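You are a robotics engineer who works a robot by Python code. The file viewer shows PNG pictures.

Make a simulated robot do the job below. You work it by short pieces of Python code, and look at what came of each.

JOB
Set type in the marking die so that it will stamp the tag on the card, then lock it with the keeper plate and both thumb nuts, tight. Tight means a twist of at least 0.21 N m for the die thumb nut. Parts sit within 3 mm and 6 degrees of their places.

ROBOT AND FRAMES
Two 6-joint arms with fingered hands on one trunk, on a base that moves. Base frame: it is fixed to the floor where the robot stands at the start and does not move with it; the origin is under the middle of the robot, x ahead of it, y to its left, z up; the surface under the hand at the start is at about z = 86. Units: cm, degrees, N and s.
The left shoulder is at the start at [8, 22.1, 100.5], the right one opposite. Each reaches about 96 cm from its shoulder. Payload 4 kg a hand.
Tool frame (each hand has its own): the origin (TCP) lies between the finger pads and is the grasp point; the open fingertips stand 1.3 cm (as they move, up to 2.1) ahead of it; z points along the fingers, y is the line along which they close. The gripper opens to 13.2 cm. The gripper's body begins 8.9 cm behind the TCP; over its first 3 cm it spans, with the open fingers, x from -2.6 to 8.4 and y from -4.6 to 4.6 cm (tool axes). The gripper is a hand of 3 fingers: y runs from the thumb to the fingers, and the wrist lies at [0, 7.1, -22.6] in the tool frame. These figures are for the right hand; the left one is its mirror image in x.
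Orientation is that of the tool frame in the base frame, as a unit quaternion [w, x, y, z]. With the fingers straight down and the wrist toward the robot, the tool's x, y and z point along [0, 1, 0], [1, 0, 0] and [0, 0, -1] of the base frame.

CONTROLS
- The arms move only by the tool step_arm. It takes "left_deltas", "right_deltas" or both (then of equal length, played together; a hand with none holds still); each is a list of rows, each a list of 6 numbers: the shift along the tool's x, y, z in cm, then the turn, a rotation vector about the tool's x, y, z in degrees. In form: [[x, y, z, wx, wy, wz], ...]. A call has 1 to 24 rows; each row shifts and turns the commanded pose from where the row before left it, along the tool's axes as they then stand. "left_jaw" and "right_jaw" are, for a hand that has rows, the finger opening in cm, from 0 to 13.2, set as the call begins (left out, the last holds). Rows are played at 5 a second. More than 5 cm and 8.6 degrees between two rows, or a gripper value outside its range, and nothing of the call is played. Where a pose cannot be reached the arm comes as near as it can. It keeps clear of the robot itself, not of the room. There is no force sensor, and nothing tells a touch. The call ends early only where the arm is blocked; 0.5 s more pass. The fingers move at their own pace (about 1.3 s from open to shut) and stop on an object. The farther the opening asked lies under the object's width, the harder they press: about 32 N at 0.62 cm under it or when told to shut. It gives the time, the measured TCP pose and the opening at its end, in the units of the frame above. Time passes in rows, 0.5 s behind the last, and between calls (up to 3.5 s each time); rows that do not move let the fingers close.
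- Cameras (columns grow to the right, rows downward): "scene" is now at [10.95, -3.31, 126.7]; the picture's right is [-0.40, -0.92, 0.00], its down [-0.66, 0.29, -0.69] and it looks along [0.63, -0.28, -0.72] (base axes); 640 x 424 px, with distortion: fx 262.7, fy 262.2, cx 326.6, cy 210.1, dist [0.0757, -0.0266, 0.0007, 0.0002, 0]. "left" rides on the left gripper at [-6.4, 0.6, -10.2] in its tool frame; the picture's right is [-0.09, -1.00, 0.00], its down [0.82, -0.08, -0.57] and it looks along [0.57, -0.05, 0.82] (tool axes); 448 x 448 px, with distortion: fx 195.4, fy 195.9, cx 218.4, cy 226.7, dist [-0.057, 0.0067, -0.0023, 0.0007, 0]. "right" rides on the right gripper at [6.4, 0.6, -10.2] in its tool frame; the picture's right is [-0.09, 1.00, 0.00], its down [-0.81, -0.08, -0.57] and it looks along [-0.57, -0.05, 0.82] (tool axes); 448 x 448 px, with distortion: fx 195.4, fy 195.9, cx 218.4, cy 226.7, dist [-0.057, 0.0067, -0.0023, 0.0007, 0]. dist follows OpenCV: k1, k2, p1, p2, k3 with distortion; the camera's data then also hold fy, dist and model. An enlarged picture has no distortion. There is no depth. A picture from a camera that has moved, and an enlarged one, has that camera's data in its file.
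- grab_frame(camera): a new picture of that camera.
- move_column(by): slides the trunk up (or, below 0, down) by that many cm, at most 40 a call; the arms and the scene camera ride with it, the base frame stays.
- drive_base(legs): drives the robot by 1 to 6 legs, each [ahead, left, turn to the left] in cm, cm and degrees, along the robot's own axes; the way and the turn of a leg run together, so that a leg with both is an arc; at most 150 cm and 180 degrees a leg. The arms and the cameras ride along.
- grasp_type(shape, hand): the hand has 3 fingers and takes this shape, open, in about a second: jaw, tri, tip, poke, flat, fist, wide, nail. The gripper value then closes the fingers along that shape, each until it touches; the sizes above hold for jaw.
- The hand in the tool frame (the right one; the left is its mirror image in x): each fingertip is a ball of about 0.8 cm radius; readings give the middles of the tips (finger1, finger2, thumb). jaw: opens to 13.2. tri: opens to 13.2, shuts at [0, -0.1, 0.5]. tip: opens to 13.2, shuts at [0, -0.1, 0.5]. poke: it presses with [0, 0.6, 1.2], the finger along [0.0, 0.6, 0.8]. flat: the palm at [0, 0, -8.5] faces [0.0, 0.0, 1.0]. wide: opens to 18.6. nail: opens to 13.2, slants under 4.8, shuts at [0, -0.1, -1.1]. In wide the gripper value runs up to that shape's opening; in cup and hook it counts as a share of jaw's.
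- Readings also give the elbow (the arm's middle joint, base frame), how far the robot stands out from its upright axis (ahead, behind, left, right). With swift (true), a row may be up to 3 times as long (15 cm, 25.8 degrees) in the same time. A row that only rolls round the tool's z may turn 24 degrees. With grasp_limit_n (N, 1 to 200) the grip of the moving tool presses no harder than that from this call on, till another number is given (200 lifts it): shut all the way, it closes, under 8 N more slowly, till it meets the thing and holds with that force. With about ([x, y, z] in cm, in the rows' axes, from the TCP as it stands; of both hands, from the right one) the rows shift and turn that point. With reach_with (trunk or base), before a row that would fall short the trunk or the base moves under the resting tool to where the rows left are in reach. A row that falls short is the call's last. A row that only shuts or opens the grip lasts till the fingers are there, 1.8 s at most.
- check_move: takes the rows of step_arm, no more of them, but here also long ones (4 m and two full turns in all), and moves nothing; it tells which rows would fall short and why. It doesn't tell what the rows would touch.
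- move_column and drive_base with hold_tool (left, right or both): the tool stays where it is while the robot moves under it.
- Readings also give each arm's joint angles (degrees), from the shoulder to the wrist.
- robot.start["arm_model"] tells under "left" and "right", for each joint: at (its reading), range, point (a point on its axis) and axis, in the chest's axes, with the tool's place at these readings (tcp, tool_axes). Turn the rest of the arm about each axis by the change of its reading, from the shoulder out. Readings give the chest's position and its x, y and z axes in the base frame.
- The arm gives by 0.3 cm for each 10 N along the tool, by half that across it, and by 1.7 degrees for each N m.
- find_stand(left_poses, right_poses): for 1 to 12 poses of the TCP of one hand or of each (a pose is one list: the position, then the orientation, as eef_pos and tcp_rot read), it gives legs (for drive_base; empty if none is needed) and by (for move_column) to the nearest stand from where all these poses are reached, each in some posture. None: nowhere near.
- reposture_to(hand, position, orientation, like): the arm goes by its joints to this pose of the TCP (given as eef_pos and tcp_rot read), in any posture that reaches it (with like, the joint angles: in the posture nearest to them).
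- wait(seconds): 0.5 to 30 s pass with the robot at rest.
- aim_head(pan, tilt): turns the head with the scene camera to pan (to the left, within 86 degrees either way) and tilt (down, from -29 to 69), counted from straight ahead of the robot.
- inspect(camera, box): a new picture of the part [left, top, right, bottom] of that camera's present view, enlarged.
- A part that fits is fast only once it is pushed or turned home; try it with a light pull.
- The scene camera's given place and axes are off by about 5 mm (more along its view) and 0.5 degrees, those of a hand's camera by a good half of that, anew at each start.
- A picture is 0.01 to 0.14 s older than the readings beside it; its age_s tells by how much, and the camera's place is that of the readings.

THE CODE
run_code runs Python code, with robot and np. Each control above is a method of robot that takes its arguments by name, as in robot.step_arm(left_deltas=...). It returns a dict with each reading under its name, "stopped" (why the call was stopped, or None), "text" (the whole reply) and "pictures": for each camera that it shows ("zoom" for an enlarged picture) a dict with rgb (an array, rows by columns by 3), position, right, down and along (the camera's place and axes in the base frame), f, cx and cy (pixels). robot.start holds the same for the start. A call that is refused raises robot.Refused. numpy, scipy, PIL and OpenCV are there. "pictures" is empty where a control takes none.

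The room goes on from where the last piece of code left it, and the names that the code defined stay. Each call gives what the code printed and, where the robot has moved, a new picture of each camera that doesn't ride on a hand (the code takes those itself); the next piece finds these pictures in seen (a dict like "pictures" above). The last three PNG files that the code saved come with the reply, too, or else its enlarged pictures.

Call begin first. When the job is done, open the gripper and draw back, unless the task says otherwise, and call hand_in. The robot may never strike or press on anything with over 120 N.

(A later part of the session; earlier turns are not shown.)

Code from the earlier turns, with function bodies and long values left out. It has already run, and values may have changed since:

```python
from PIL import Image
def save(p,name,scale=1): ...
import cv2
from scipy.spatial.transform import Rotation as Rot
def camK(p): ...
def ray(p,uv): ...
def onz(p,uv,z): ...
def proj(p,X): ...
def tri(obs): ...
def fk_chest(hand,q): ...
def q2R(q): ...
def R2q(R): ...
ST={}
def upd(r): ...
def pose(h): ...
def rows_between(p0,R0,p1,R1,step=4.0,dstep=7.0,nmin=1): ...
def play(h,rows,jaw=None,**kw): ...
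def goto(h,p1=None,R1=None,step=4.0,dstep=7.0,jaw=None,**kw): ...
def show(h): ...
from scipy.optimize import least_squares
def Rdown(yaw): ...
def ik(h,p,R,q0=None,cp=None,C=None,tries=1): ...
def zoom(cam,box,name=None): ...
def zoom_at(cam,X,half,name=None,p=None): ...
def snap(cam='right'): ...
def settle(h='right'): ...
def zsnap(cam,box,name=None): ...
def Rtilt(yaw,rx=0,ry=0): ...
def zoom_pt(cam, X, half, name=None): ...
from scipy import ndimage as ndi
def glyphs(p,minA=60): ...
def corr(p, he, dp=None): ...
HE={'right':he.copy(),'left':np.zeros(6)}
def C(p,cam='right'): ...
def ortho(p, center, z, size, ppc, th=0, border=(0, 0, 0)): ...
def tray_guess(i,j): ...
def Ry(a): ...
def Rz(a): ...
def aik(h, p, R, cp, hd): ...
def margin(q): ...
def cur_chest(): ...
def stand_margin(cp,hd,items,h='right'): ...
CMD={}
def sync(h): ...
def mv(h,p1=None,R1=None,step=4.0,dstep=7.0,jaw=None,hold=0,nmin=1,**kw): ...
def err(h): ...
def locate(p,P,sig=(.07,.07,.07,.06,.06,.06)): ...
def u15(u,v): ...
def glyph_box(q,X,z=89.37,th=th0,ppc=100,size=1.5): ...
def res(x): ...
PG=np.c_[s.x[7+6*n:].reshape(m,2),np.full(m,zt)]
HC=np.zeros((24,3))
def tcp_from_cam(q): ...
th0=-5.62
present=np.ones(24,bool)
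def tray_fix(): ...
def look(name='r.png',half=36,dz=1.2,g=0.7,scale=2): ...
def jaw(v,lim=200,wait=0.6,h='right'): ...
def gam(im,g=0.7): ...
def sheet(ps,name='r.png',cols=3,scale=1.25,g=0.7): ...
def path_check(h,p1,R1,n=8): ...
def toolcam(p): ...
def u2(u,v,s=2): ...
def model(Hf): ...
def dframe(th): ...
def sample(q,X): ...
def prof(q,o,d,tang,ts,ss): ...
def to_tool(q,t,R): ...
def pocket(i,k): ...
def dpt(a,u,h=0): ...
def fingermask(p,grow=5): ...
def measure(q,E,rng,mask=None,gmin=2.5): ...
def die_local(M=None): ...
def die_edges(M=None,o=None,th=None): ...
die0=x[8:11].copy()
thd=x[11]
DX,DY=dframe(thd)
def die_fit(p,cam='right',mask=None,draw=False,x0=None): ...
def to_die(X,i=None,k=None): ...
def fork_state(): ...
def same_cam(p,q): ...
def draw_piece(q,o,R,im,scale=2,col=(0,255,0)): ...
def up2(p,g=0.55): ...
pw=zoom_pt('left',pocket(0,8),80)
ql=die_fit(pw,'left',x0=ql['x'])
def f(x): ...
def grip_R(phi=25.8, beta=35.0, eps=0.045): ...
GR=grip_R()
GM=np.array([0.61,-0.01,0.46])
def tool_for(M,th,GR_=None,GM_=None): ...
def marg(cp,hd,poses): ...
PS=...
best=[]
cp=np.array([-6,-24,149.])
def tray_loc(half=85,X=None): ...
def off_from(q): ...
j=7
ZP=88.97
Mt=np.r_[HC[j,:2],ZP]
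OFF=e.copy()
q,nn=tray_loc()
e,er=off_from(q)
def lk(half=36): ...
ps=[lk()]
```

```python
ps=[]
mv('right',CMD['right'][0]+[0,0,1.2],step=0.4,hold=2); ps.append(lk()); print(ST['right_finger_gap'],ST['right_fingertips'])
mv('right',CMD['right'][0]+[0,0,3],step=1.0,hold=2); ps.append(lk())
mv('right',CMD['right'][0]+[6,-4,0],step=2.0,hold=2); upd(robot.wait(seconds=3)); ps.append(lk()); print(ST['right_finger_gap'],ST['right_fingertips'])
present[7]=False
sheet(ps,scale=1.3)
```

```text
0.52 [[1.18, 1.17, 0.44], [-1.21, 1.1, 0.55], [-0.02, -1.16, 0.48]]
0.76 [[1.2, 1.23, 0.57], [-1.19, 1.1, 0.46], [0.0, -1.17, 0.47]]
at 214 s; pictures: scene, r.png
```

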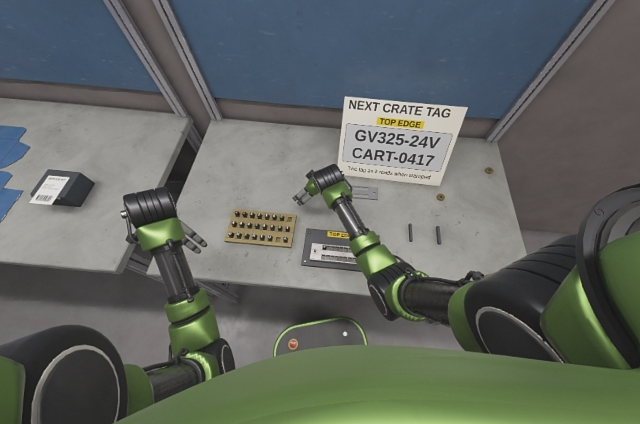

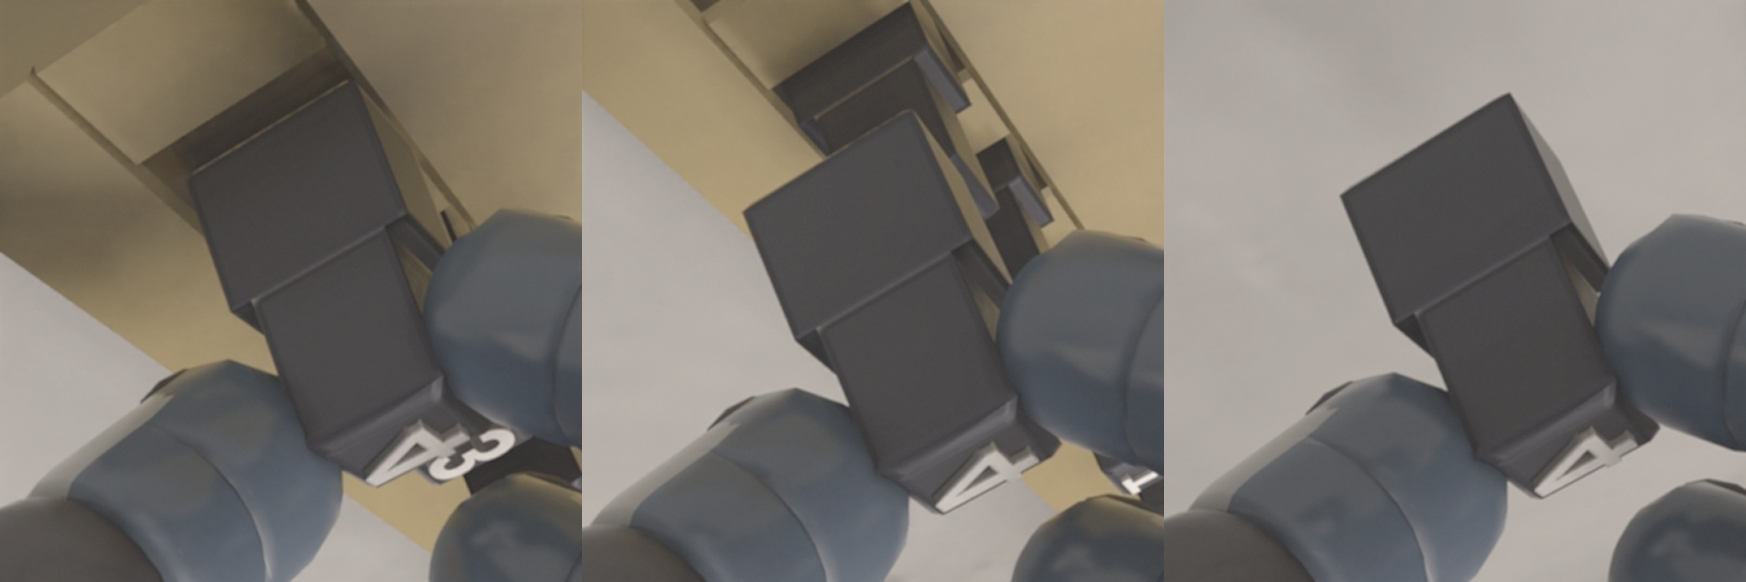

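```python
PD=np.array([0.79,0.59,1.30,0.59,2.66])   # foot half-length, half-width, foot height, head half-width, total height
def boxes(D): return [(np.array([-D[0],-D[1],0]),np.array([D[0],D[1],D[2]])),(np.array([-D[3],-D[3],D[2]]),np.array([D[3],D[3],D[4]]))]
def piece_pts(D):
    P=[];T=[];O=[]
    for bi,(lo,hi) in enumerate(boxes(D)):
        for ax in range(3):
            o=[k for k in range(3) if k!=ax]
            for s0 in (0,1):
                for s1 in (0,1):
                    if bi==1 and ax!=2: continue
                    for t in np.linspace(0.1,0.9 if bi==0 else 0.82,9):
                        p=np.zeros(3); p[ax]=lo[ax]+t*(hi[ax]-lo[ax]); p[o[0]]=(lo,hi)[s0][o[0]]; p[o[1]]=(lo,hi)[s1][o[1]]
                        d=np.zeros(3); d[o[0]]=2*s0-1; d[o[1]]=2*s1-1
                        P.append(p);T.append(np.eye(3)[ax]);O.append(d/np.sqrt(2))
    return np.array(P),np.array(T),np.array(O)
def hits(c,X,D):
    d=X-c; h=np.zeros(len(X),bool)
    for lo,hi in boxes(D):
        t0=(lo-c)/d; t1=(hi-c)/d; h|=np.minimum(t0,t1).max(1)<np.maximum(t0,t1).min(1)
    return h
def sil_measure(q,o,R,D,rng,mask,gmin=5):
    P,T,O=piece_pts(D); c=R.T@(q['position']-o)
    N=np.cross(T,P-c); N/=np.linalg.norm(N,axis=1,keepdims=True); N*=np.sign((N*O).sum(1))[:,None]
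    ok=~hits(c,P+0.015*N,D)&~hits(c,P+0.07*N,D)&hits(c,P-0.02*N,D); idx=np.nonzero(ok)[0]
    E=[(R@P[i]+o,R@T[i],R@N[i],'step') for i in idx]
    M=measure(q,E,rng,None,gmin); g=q['rgb'].astype(float); out=[]
    for i,uv,n in M:
        pi=np.round(uv-4*n).astype(int); po=np.round(uv+4*n).astype(int)
        if min(pi.min(),po.min())<0 or max(pi.max(),po.max())>447: continue
        if mask[pi[1],pi[0]] or mask[po[1],po[0]]: continue
        if g[pi[1],pi[0]].mean()>0.7*g[po[1],po[0]].mean(): continue
        out.append((idx[i],uv,n))
    return np.array([m[0] for m in out],int),np.array([m[1] for m in out]),np.array([m[2] for m in out])
def fmask(p,grow=3):
    im=cv2.GaussianBlur(p['rgb'],(0,0),1.5).astype(float); r,g,b=im[...,0],im[...,1],im[...,2]
    m=ndi.binary_opening((b>r*1.15)&(g>r*1.07),iterations=4)
    return ndi.binary_dilation(ndi.binary_closing(m,iterations=4),iterations=grow)
def held_pose(x,R0=None,M0=None,D=None):
    R0=GR if R0 is None else R0; M0=GM if M0 is None else M0; D=PD if D is None else D
    R=R0@Rot.from_rotvec(np.radians(x[3:6])).as_matrix()
    return M0+R0@x[:3]-R@[0,0,D[4]-0.45],R
def held_fit(p,R0=None,x0=None,draw=False):
    q=toolcam(p); x=np.zeros(6) if x0 is None else x0.copy(); mask=fmask(p); P=piece_pts(PD)[0]
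    for rng in (0.3,0.2,0.1,0.05):
        I,U,N=sil_measure(q,*held_pose(x,R0),PD,rng,mask)
        def rr(x): o,R=held_pose(x,R0); return ((proj(q,P[I]@R.T+o)-U)*N).sum(1)
        x=least_squares(lambda x:np.r_[rr(x)/0.7,x/[.15,.15,.2,4,4,4]],x,loss='soft_l1' if rng>0.15 else 'cauchy').x
    o,R=held_pose(x,R0); rs=rr(x)
    viz=None
    if draw:
        viz=up2(p)
        for uv,r_ in zip(U,rs): cv2.circle(viz,tuple(int(round(2*w+.5)) for w in uv),3,(0,200,0) if abs(r_)<1 else (255,0,0),-1)
    return dict(x=x,o=o,R=R,n=(int((abs(rs)<1).sum()),len(rs)),rms=float(np.sqrt(np.mean(np.minimum(rs**2,4)))),viz=viz,meas=(I,U,N))
h=held_fit(ps[2],draw=True); print(h['x'],h['n'],h['rms'])
show('right')
mv('left',[46,10,104],Rdown(210)); mv('left',[50,5,95],Rdown(190),hold=3)
t,R=CMD['right']; X=t+R@GM-[0,0,0.9]
pl=zoom_pt('left',X,30)
sheet([h['viz'],up2(pl)],cols=2,scale=1,g=1)
```

```text
[-0.049  0.126 -0.122 -2.246 -0.847 -1.252] (44, 44) 0.21280184744856942
right [ 48.87 -10.8   93.89] q [ -16.1   10.5    0.    82.8   -6.4  -57.4 -110.8] gap 0.76 elbow [11.22, -35.83, 116.53]
at 217 s; pictures: scene, r.png
```

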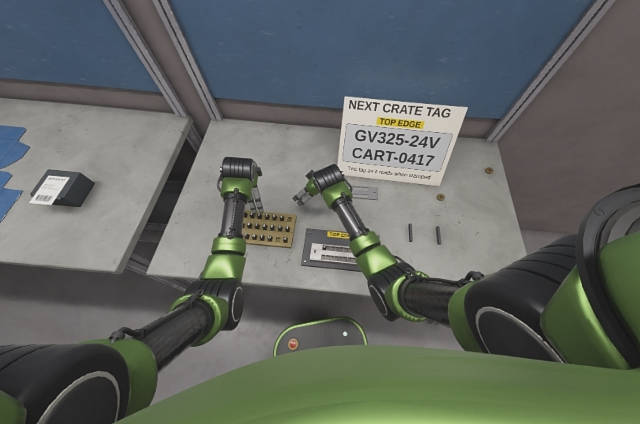

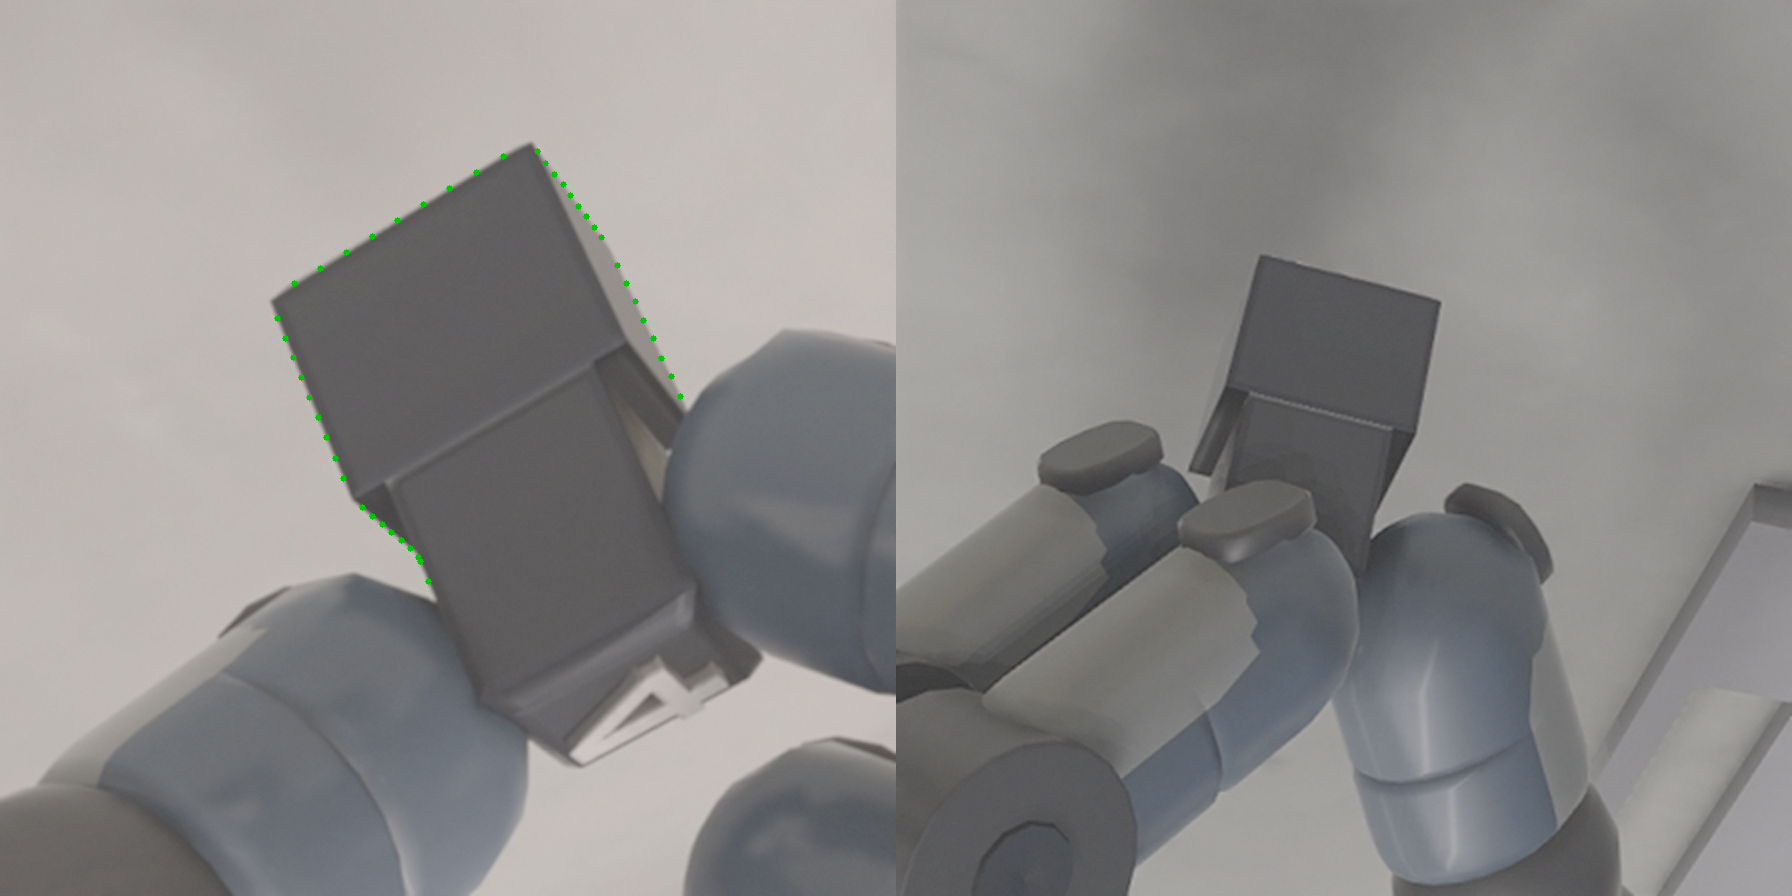

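```python
def place_cmd(h,foot,th):
    # tool pose that stands the held piece upright with its foot centre at `foot`
    R=Rz(np.radians(th))@h['R'].T; return np.array(foot)-R@h['o'],R
mv('left',[46,10,104],Rdown(205))
mv('right',*place_cmd(h,pocket(0,7)+[0,0,6],thd),step=3)
mv('right',*place_cmd(h,dpt(0,1.5,2.6),thd),step=2,hold=2); show('right')
mv('left',[36,2,104],Rdown(195)); mv('left',[31,-6,98],Rdown(195),hold=3); show('left')
t,R=CMD['right']; X=t+R@GM-[0,0,0.9]
pR=lk(); wR=zoom_pt('right',dpt(0,0),110)
pL=zoom_pt('left',X,30); wL=zoom_pt('left',dpt(0,4),80)
Rl=np.array([pw['right'],pw['down'],pw['along']]); HE['left']=np.r_[Rl@ql['x'][:3],Rl@ql['x'][3:]]; print(HE['left'])
qR=die_fit(wR,draw=True); qL=die_fit(wL,'left',draw=True); print(qR['x'],qR['n'],qL['x'],qL['n'])
h=held_fit(pR,x0=h['x'],draw=True); print(h['x'],h['n'],h['rms'])
sheet([h['viz'],up2(pL),qR['viz'],qL['viz']],cols=2,scale=0.95,g=1)
```

```text
right [ 28.91 -24.37  95.25] q [  -4.2  -25.7    0.   119.4    4.8  -57.5 -126. ] gap 0.76 elbow [-10.76, -43.81, 116.93]
left [30.63 -6.2  98.22] q [ -30.1   -9.5    0.   115.5  -22.9  -72.8 -144.4] gap 13.19 elbow [-7.9, 3.85, 114.83]
[ 0.258  0.234 -0.061  0.121  0.209 -0.362]
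[-0.084  0.065  0.064  0.013 -0.002  0.019] (244, 287) [-0.014  0.099 -0.115  0.084  0.007 -0.014] (262, 330)
[-0.174 -0.741  0.624 -9.096 -0.3   -1.992] (28, 32) 0.6904286876174196
at 224 s; pictures: scene, r.png
```

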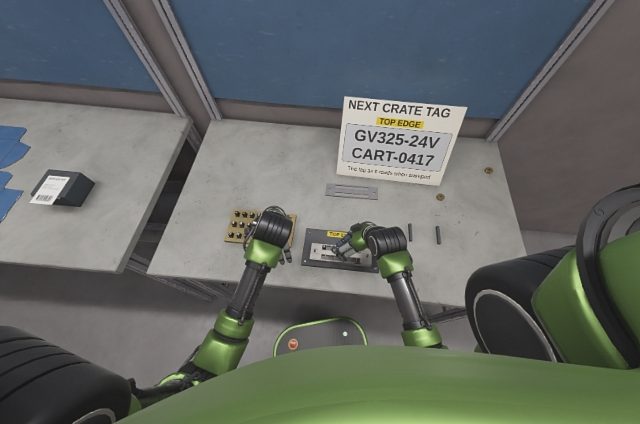

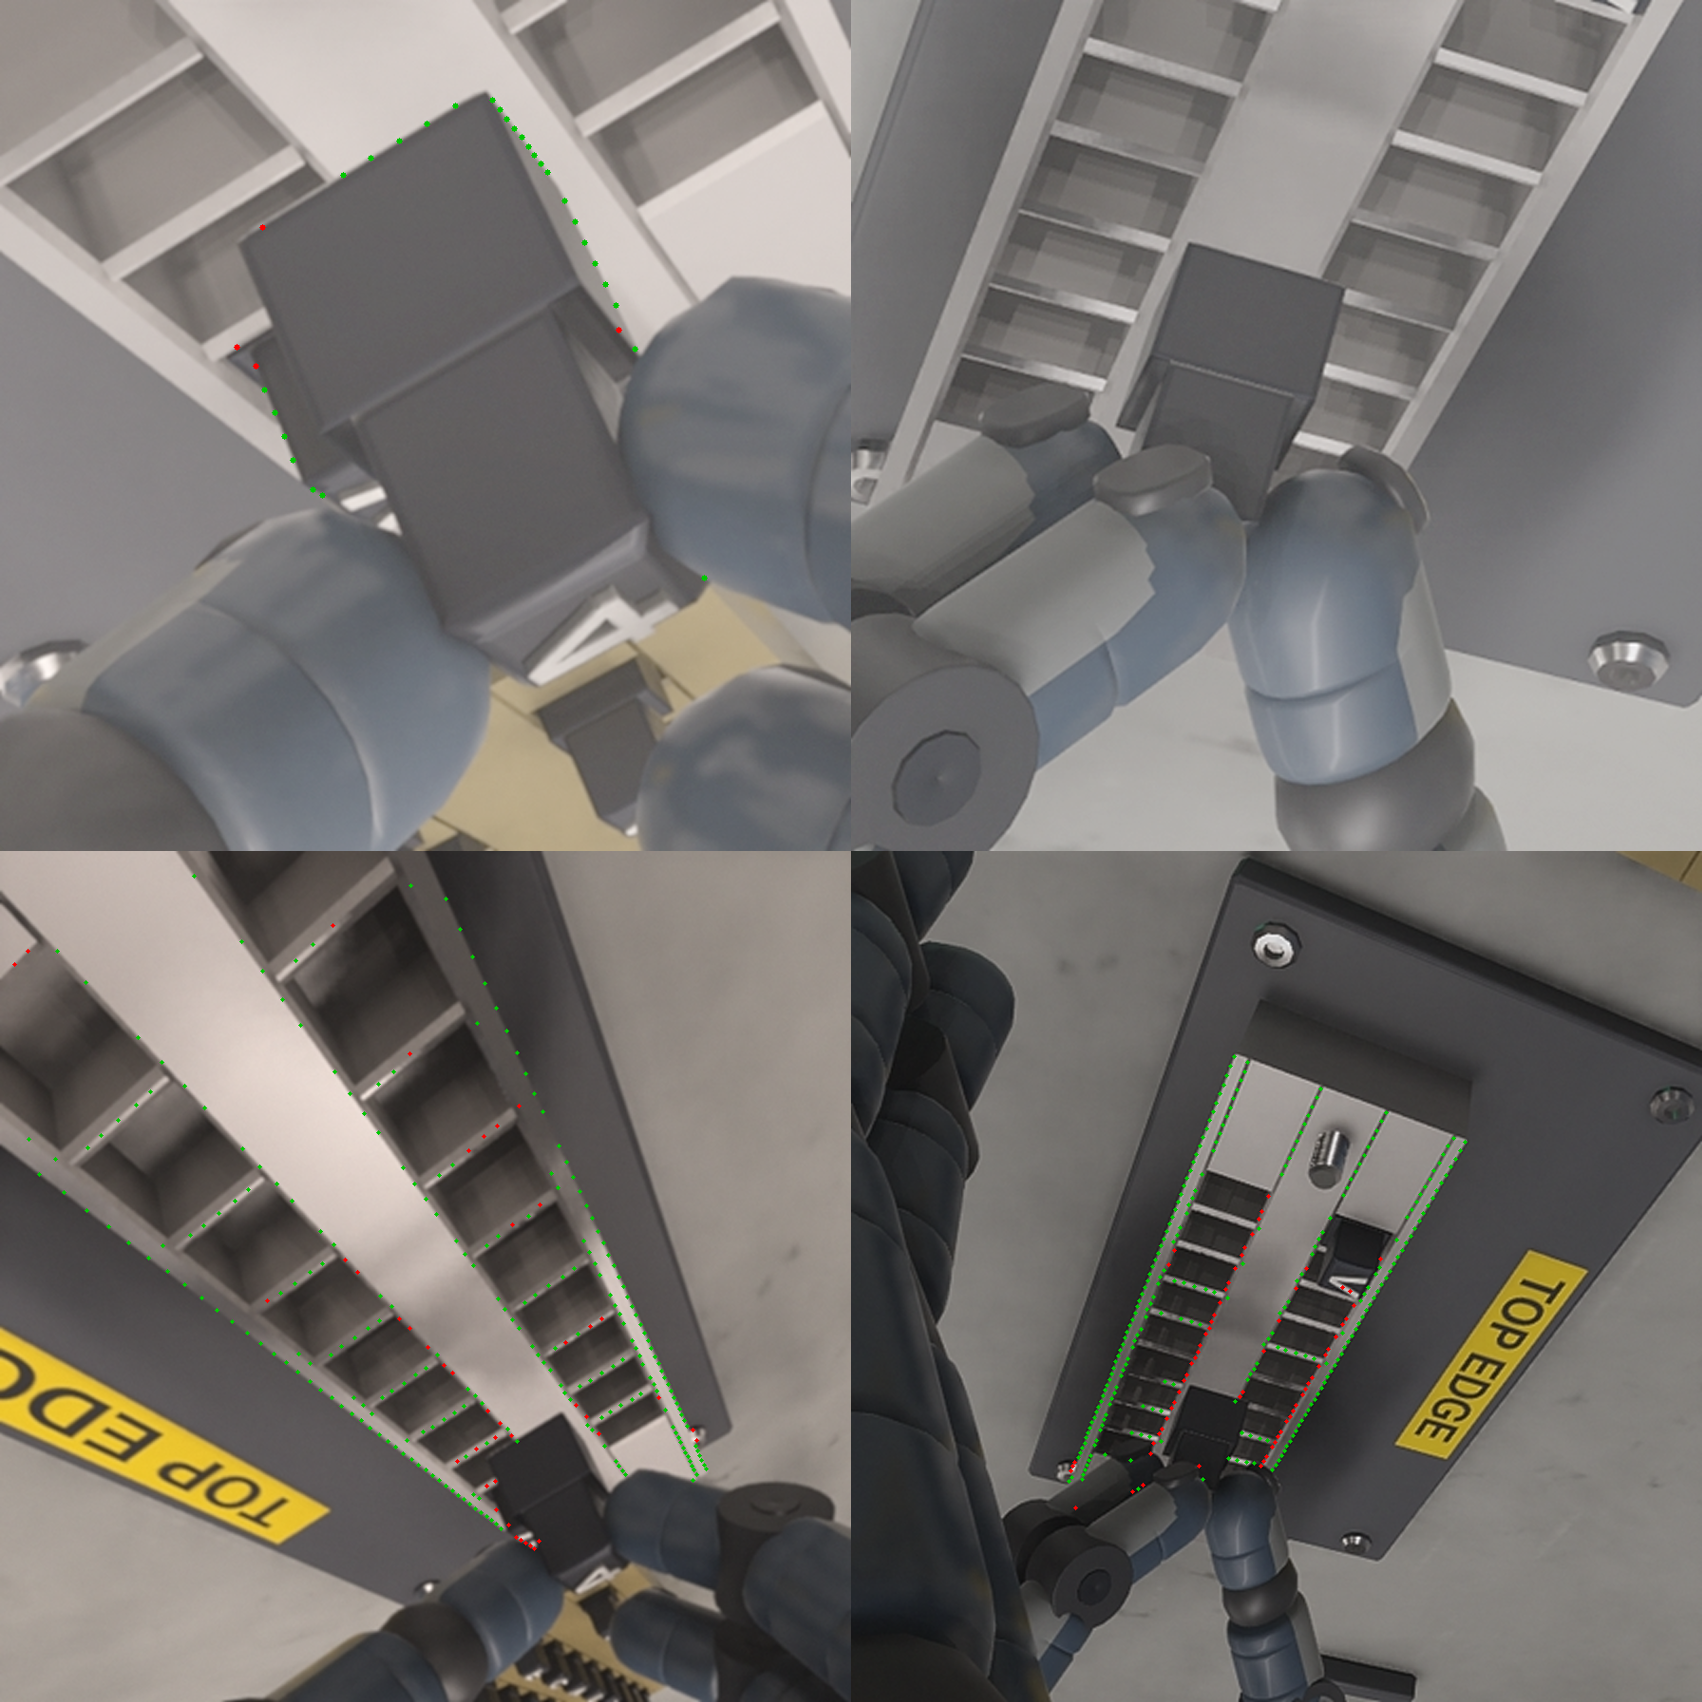

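```python
def held_fit(p,R0=None,x0=None,draw=False,rngs=(0.3,0.2,0.1,0.05),sig=(.15,.15,.2,4,4,4)):
    q=toolcam(p); x=np.zeros(6) if x0 is None else x0.copy(); xp=x.copy(); mask=fmask(p); P=piece_pts(PD)[0]
    for rng in rngs:
        I,U,N=sil_measure(q,*held_pose(x,R0),PD,rng,mask)
        def rr(x): o,R=held_pose(x,R0); return ((proj(q,P[I]@R.T+o)-U)*N).sum(1)
        x=least_squares(lambda x:np.r_[rr(x)/0.7,(x-xp)/np.array(sig)],x,loss='soft_l1' if rng>0.15 else 'cauchy').x
    o,R=held_pose(x,R0); rs=rr(x)
    viz=None
    if draw:
        viz=up2(p)
        for uv,r_ in zip(U,rs): cv2.circle(viz,tuple(int(round(2*w+.5)) for w in uv),3,(0,200,0) if abs(r_)<1 else (255,0,0),-1)
    return dict(x=x,o=o,R=R,n=(int((abs(rs)<1).sum()),len(rs)),rms=float(np.sqrt(np.mean(np.minimum(rs**2,4)))),viz=viz,meas=(I,U,N))
h0=held_fit(ps[2]); h=held_fit(pR,x0=h0['x'],rngs=(0.07,0.05),sig=(.05,.05,.05,1,1,1)); print(h0['x'],h['x'],h['n'],h['rms'])
t,R=tcp_from_cam(qR); cL=to_tool(same_cam(pL,qL),t,R); cR=toolcam(ps[2])
x=np.r_[h0['x'],PD]; mL=fmask(pL)
for rng in (0.25,0.12,0.06):
    ML=sil_measure(cL,*held_pose(x[:6],D=x[6:]),x[6:],rng,mL,gmin=2.5); MR_=h0['meas']
    def f(x):
        P=piece_pts(x[6:])[0]; o,R=held_pose(x[:6],D=x[6:])
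        return np.r_[np.concatenate([((proj(c,P[I]@R.T+o)-U)*N).sum(1)/0.4 for c,(I,U,N) in ((cL,ML),(cR,MR_))]),(x[6:]-PD)/[.03,.03,.05,.02,.001]]
    s=least_squares(f,x,loss='soft_l1'); x=s.x; print(x,len(ML[0]),np.sqrt(np.mean(s.fun**2)))
print(np.sqrt(np.diag(np.linalg.inv(s.jac.T@s.jac))))
o,Rr=held_pose(x[:6],D=x[6:]); print('foot in tool',o,h0['o'],GR.T@(o-h0['o']))
v=up2(pL)
for uv in ML[1]: cv2.circle(v,tuple(int(round(2*w+.5)) for w in uv),3,(0,200,0),-1)
Image.fromarray(v).save('r.png')
```

```text
[-0.049  0.126 -0.122 -2.246 -0.847 -1.252] [-0.048  0.109 -0.151 -3.762 -0.98  -1.466] (33, 34) 0.28821003605640516
[-0.03   0.182 -0.169 -2.001 -0.784 -1.3    0.795  0.591  1.307  0.59   2.66 ] 47 4.562459646524753
[-0.031  0.16  -0.174 -1.152 -0.852 -1.107  0.796  0.584  1.311  0.585  2.66 ] 47 2.580403200718973
[-0.032  0.185 -0.168 -2.147 -0.833 -1.399  0.796  0.593  1.306  0.592  2.66 ] 49 1.4363112824045827
[0.004 0.019 0.008 0.76  0.137 0.134 0.002 0.011 0.008 0.003 0.001]
foot in tool [ 1.723 -0.647  2.463] [ 1.754 -0.64   2.39 ] [ 0.016  0.063 -0.046]
at 224 s; pictures: r.png
```

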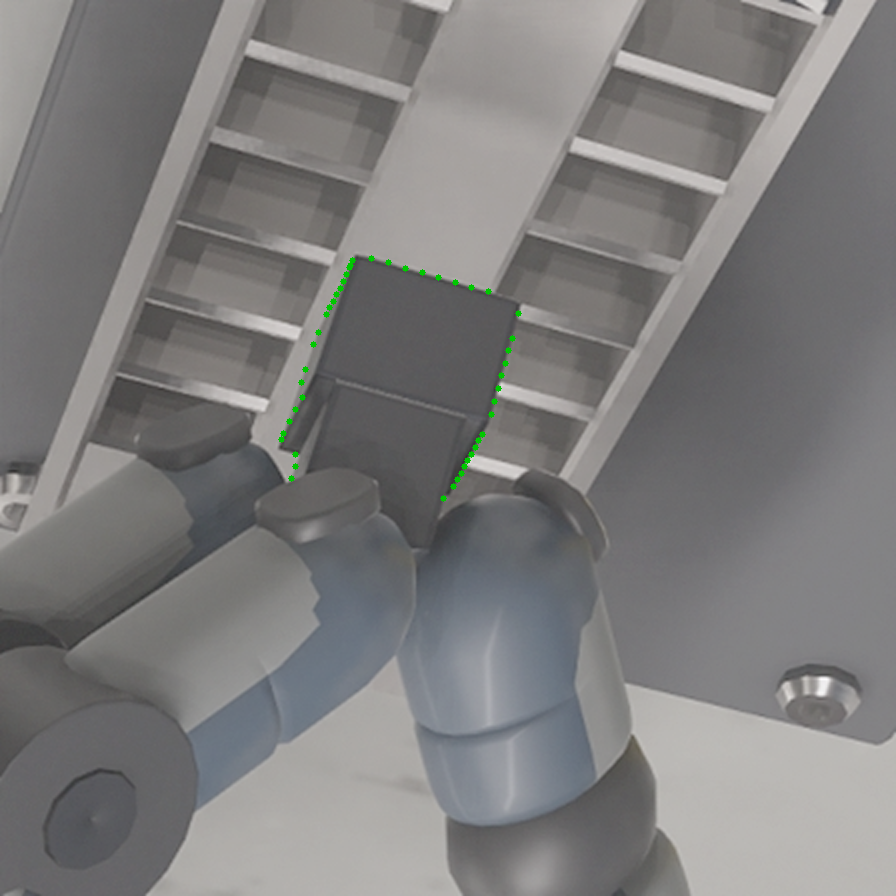

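```python
PD=np.array([0.795,0.595,1.30,0.594,2.72])
mv('left',[36,2,104],Rdown(195)); mv('left',[30,24,106],Rdown(235))
seated={(0,8):'V'}
def box_mask(q,items,grow=5):
    m=np.zeros(q['rgb'].shape[:2],np.uint8)
    for o,R,z0 in items:
        for lo,hi in boxes(PD):
            if hi[2]<=z0+0.01: continue
            V=np.array([[a,b,c] for a in(lo[0],hi[0]) for b in (lo[1],hi[1]) for c in (max(lo[2],z0),hi[2]+0.05)])@R.T+o
            if ((V-q['position'])@q['along']).min()<1: continue
            cv2.fillConvexPoly(m,cv2.convexHull(np.round(proj(q,V)).astype(np.int32)),1)
    return ndi.binary_dilation(m>0,iterations=grow)
def die_view(h=None,i=None,k=None,half=105,draw=False):
    t,R=CMD['right']; X=t+R@GM; X=X-DY*2.5; X[2]=die0[2]
    p=zoom_pt('right',X,half); q0=C(p); t,R=tcp_from_cam(q0); RD=Rz(np.radians(thd))
    items=[(pocket(*s)-[0,0,1.3],RD,1.3) for s in seated]
    if h is not None: items.append((t+R@h['o'],R@h['R'],0))
    q=die_fit(p,mask=box_mask(q0,items,7),draw=draw); t,R=tcp_from_cam(q); q['t'],q['R']=t,R
    if h is not None:
        q['d']=to_die(t+R@h['o'],i,k); q['tilt']=np.degrees(Rot.from_matrix(RD.T@R@h['R']).as_rotvec())
    return q
def dvec(d): return DX*d[0]+DY*d[1]+np.array([0,0,d[2]])
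h=held_fit(ps[2]); print(h['x'])
i,k=0,7
mv('right',*place_cmd(h,pocket(i,k)+[0,0,2.2],thd),step=2)
mv('right',*place_cmd(h,pocket(i,k)+[0,0,0.9],thd),step=0.7,hold=2)
for tz in (0.45,0.12):
    q=die_view(h,i,k); print(q['d'],q['tilt'],q['n'],q['x'])
    mv('right',CMD['right'][0]-dvec(q['d']-[0,0,tz]),step=0.3,hold=2)
q=die_view(h,i,k,draw=True); print(q['d'],q['tilt'],q['n'],q['x'])
p=lk(); v=up2(p); v=draw_piece(toolcam(p),h['o']+h['R']@[0,0,1.3],h['R'],v)
sheet([q['viz'],v],cols=2,scale=1,g=1)
```

```text
[-0.036  0.183 -0.102 -2.219 -0.836 -1.386]
[-0.164 -0.213  1.064] [-0.034 -0.073  0.024] (207, 221) [-0.028  0.008  0.116  0.012  0.001  0.029]
[0.052 0.003 0.544] [ 0.01  -0.184  0.045] (202, 220) [-0.074 -0.064  0.124  0.011  0.011  0.019]
[0.009 0.012 0.056] [-0.042 -0.17   0.036] (180, 198) [0.005 0.028 0.025 0.006 0.006 0.026]
at 231 s; pictures: scene, r.png
```

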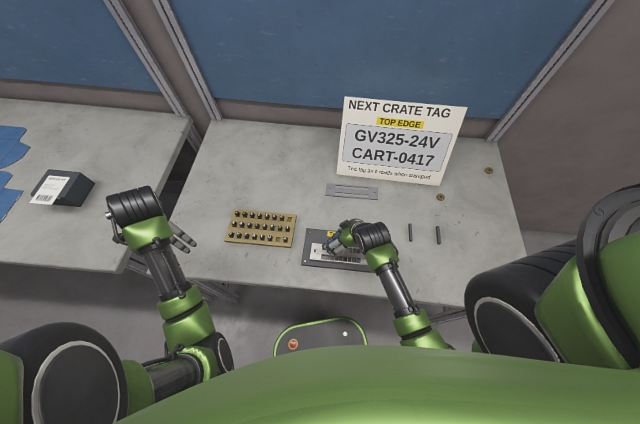

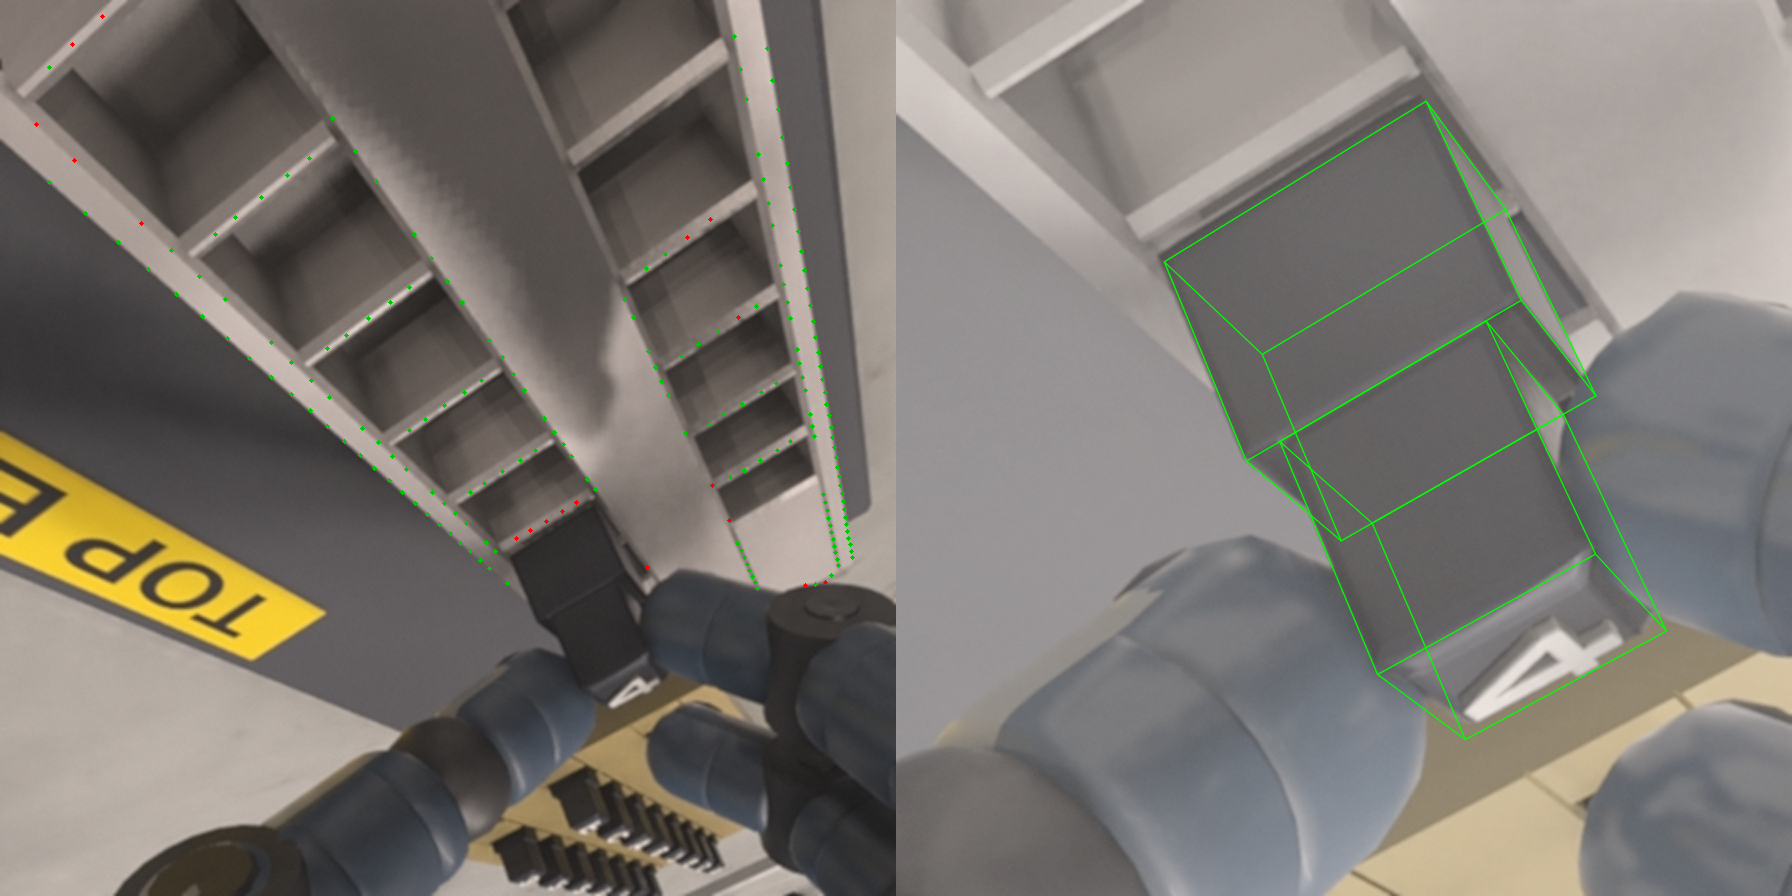

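```python
def overlay(h):
    p=lk(); return draw_piece(toolcam(p),h['o']+h['R']@[0,0,1.3],h['R'],up2(p)),p
mv('right',CMD['right'][0]-[0,0,0.4],step=0.2,hold=2); v1,_=overlay(h); q=die_view(h,i,k); print(q['d'],q['tilt'],q['n'])
mv('right',CMD['right'][0]-[0,0,0.55],step=0.2,hold=2); v2,_=overlay(h); q=die_view(h,i,k); print(q['d'],q['tilt'],q['n'])
sheet([v1,v2],cols=2,scale=1,g=1)
```

```text
[-0.023  0.076 -0.295] [-0.059 -0.119  0.056] (168, 181)
[ 0.06   0.075 -0.849] [-0.015 -0.09   0.003] (156, 168)
at 233 s; pictures: scene, r.png
```

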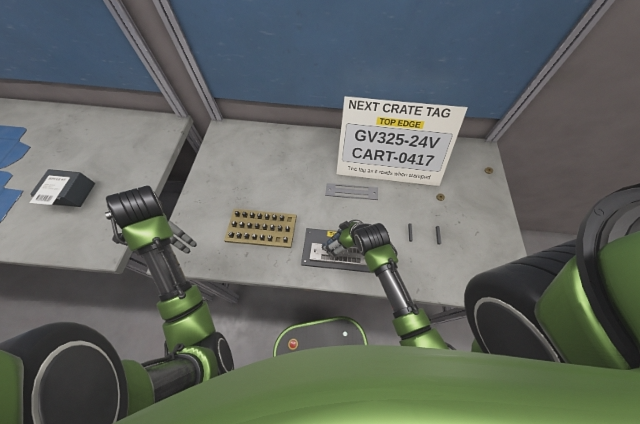

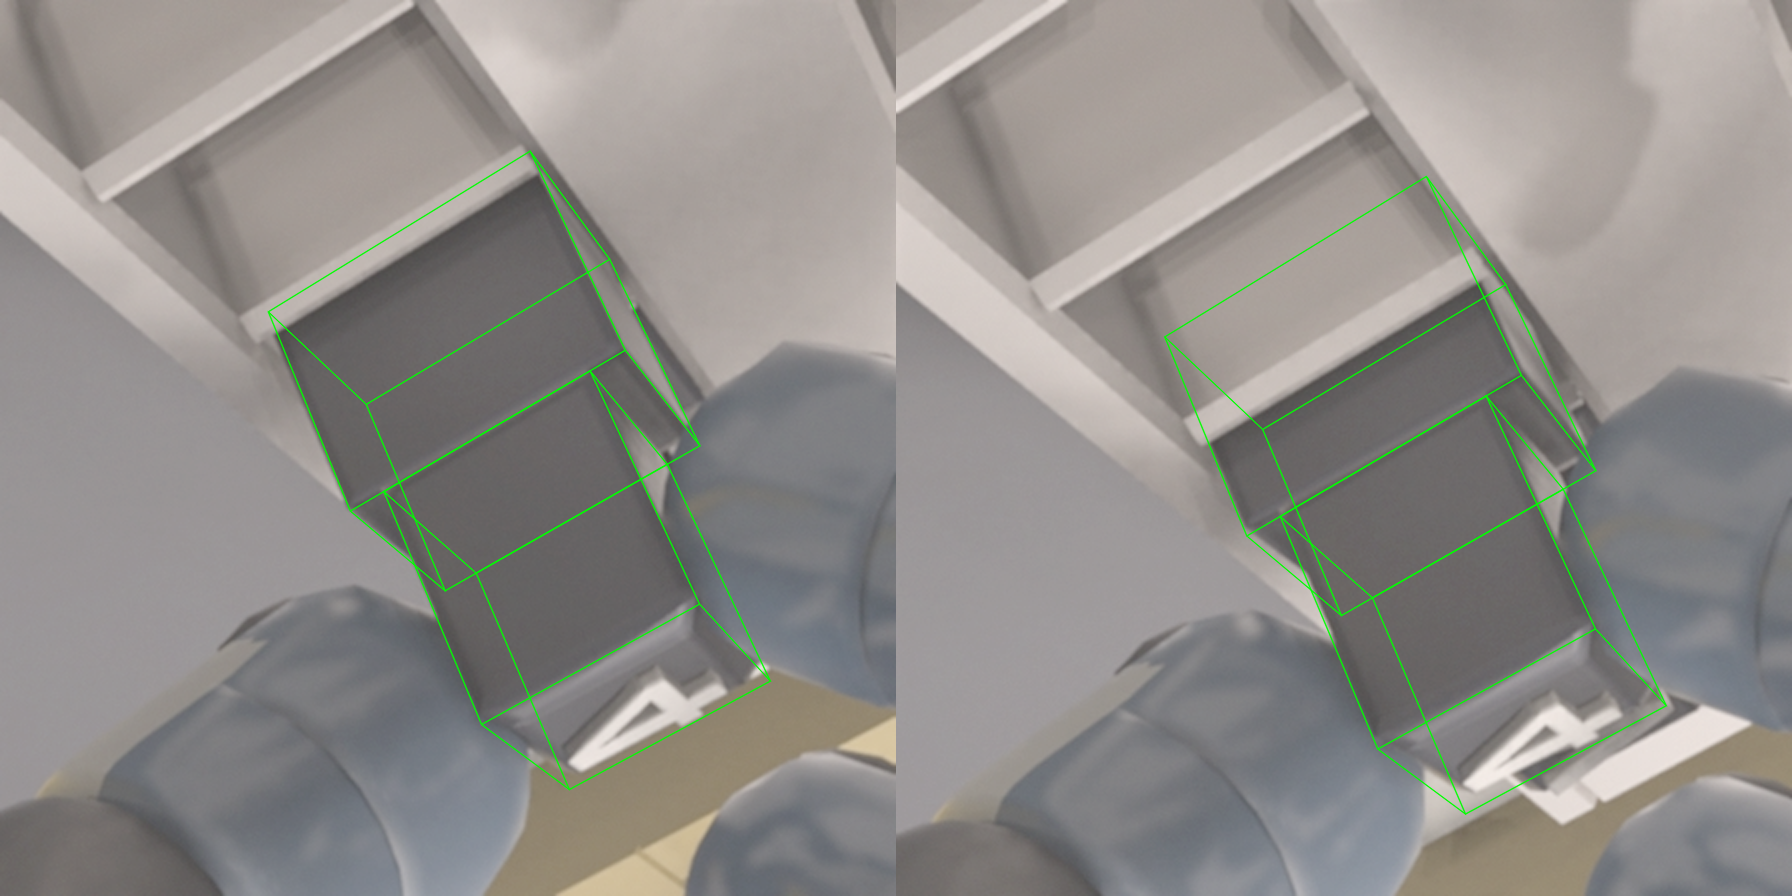

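```python
mv('right',CMD['right'][0]-[0,0,0.2]-dvec([0.04,0.06,0]),step=0.2,hold=1)
print(jaw(1.8)); p1=lk()
mv('right',CMD['right'][0]+[0,0,2.5],step=0.8,hold=2); seated[(0,7)]='4'
q=die_view(); p2=same_cam(zoom_pt('right',pocket(0,7)+[0,0,0.7],36),q); v=up2(p2)
for s_ in seated: draw_piece(p2,pocket(*s_),Rz(np.radians(thd)),v)
sheet([up2(p1),v],cols=2,scale=1,g=1)
```

```text
(1.82, [[1.2, 1.74, 0.4], [-1.16, 1.7, 0.54], [-0.02, -1.83, 0.39]])
at 237 s; pictures: scene, r.png
```

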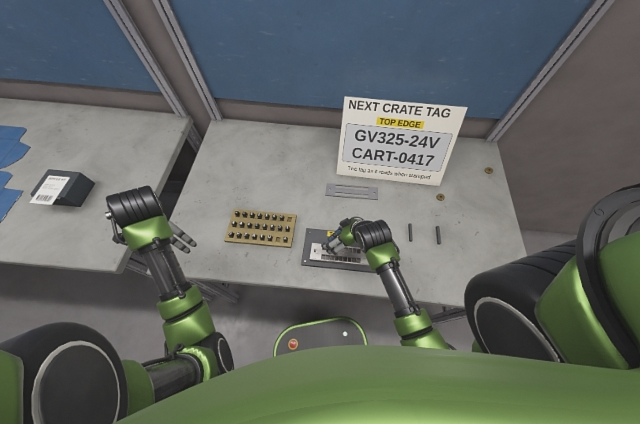

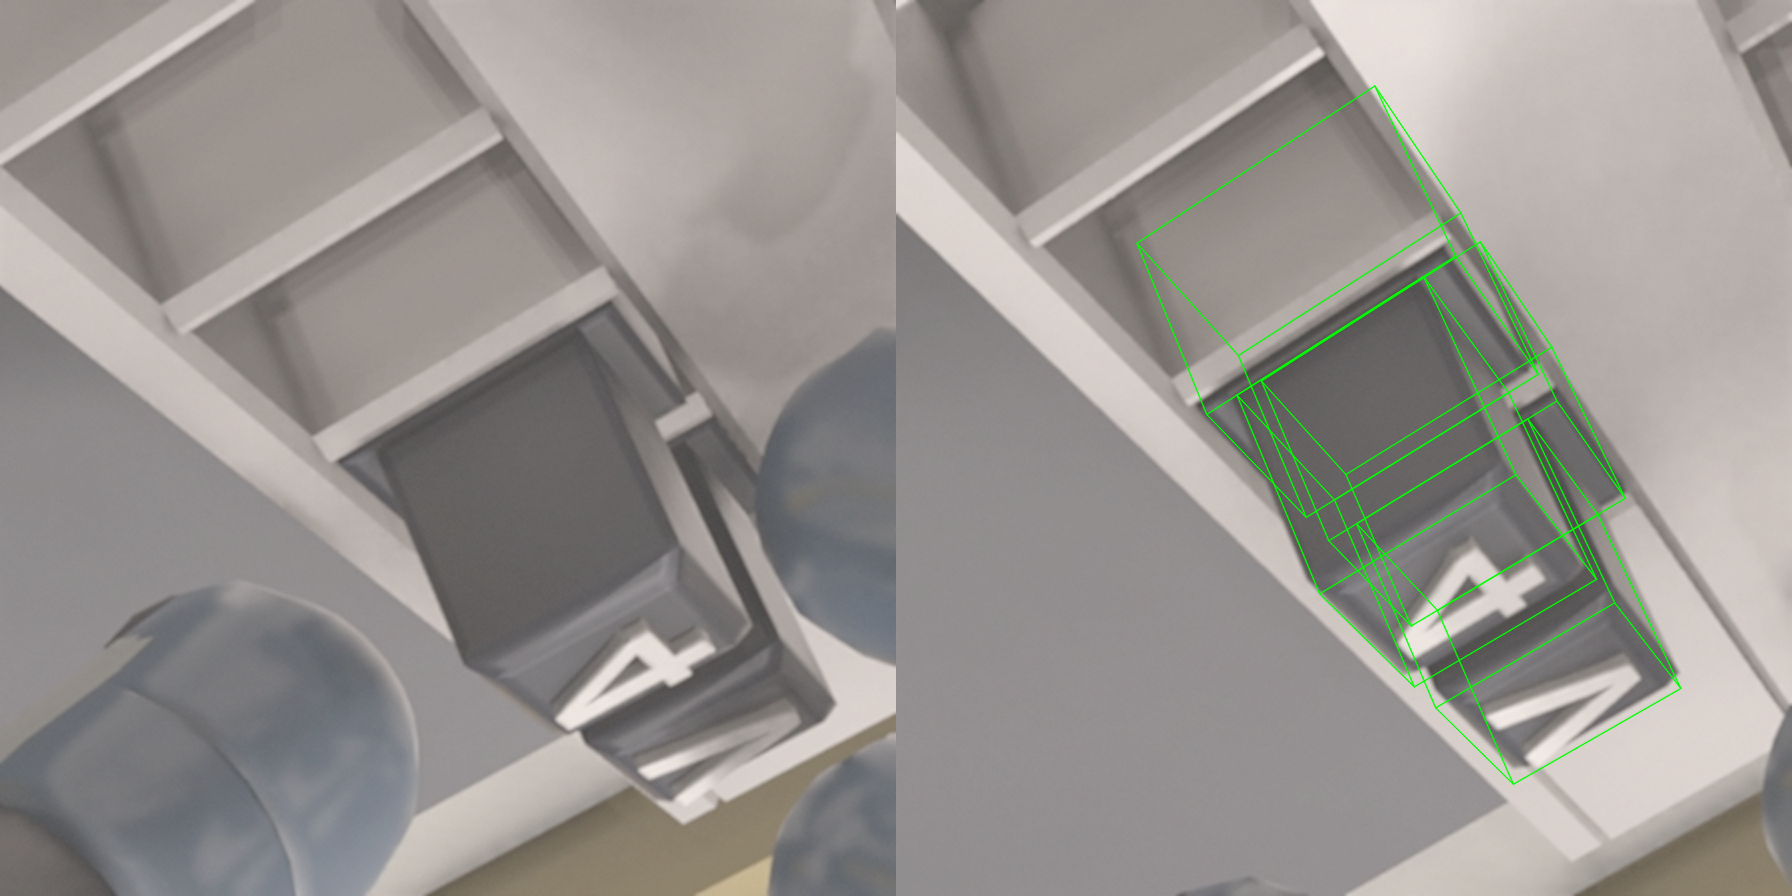

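```python
mv('right',CMD['right'][0]+[0,0,4]); mv('right',*tool_for([49,-11,95],th0),hold=1); print(jaw(1.5))
p=zsnap('right',[60,140,390,448]); qt=toolcam(p); v=cv2.resize(gam(p['rgb'],0.6),None,fx=2.4,fy=2.4,interpolation=cv2.INTER_CUBIC); print(p['rgb'].shape)
for xx,ys,col in ((0,np.arange(-9,0.1,1),(255,0,0)),(1.19,np.arange(1,9.1,1),(0,255,0))):
    for y in ys:
        for z in np.arange(-7,1.1,1):
            u,w=proj(qt,[xx,y,z])[0]*2.4+0.7
            cv2.circle(v,(int(u),int(w)),2,col,-1)
            if y%2==0 and z%2==0: cv2.putText(v,'%d,%d'%(y,z),(int(u)+3,int(w)-3),0,0.4,col,1)
Image.fromarray(v).save('r.png')
```

```text
(1.5, [[1.21, 1.4, 0.49], [-1.23, 1.5, 0.52], [0.02, -1.7, 0.42]])
(448, 448, 3)
at 241 s; pictures: scene, r.png
```

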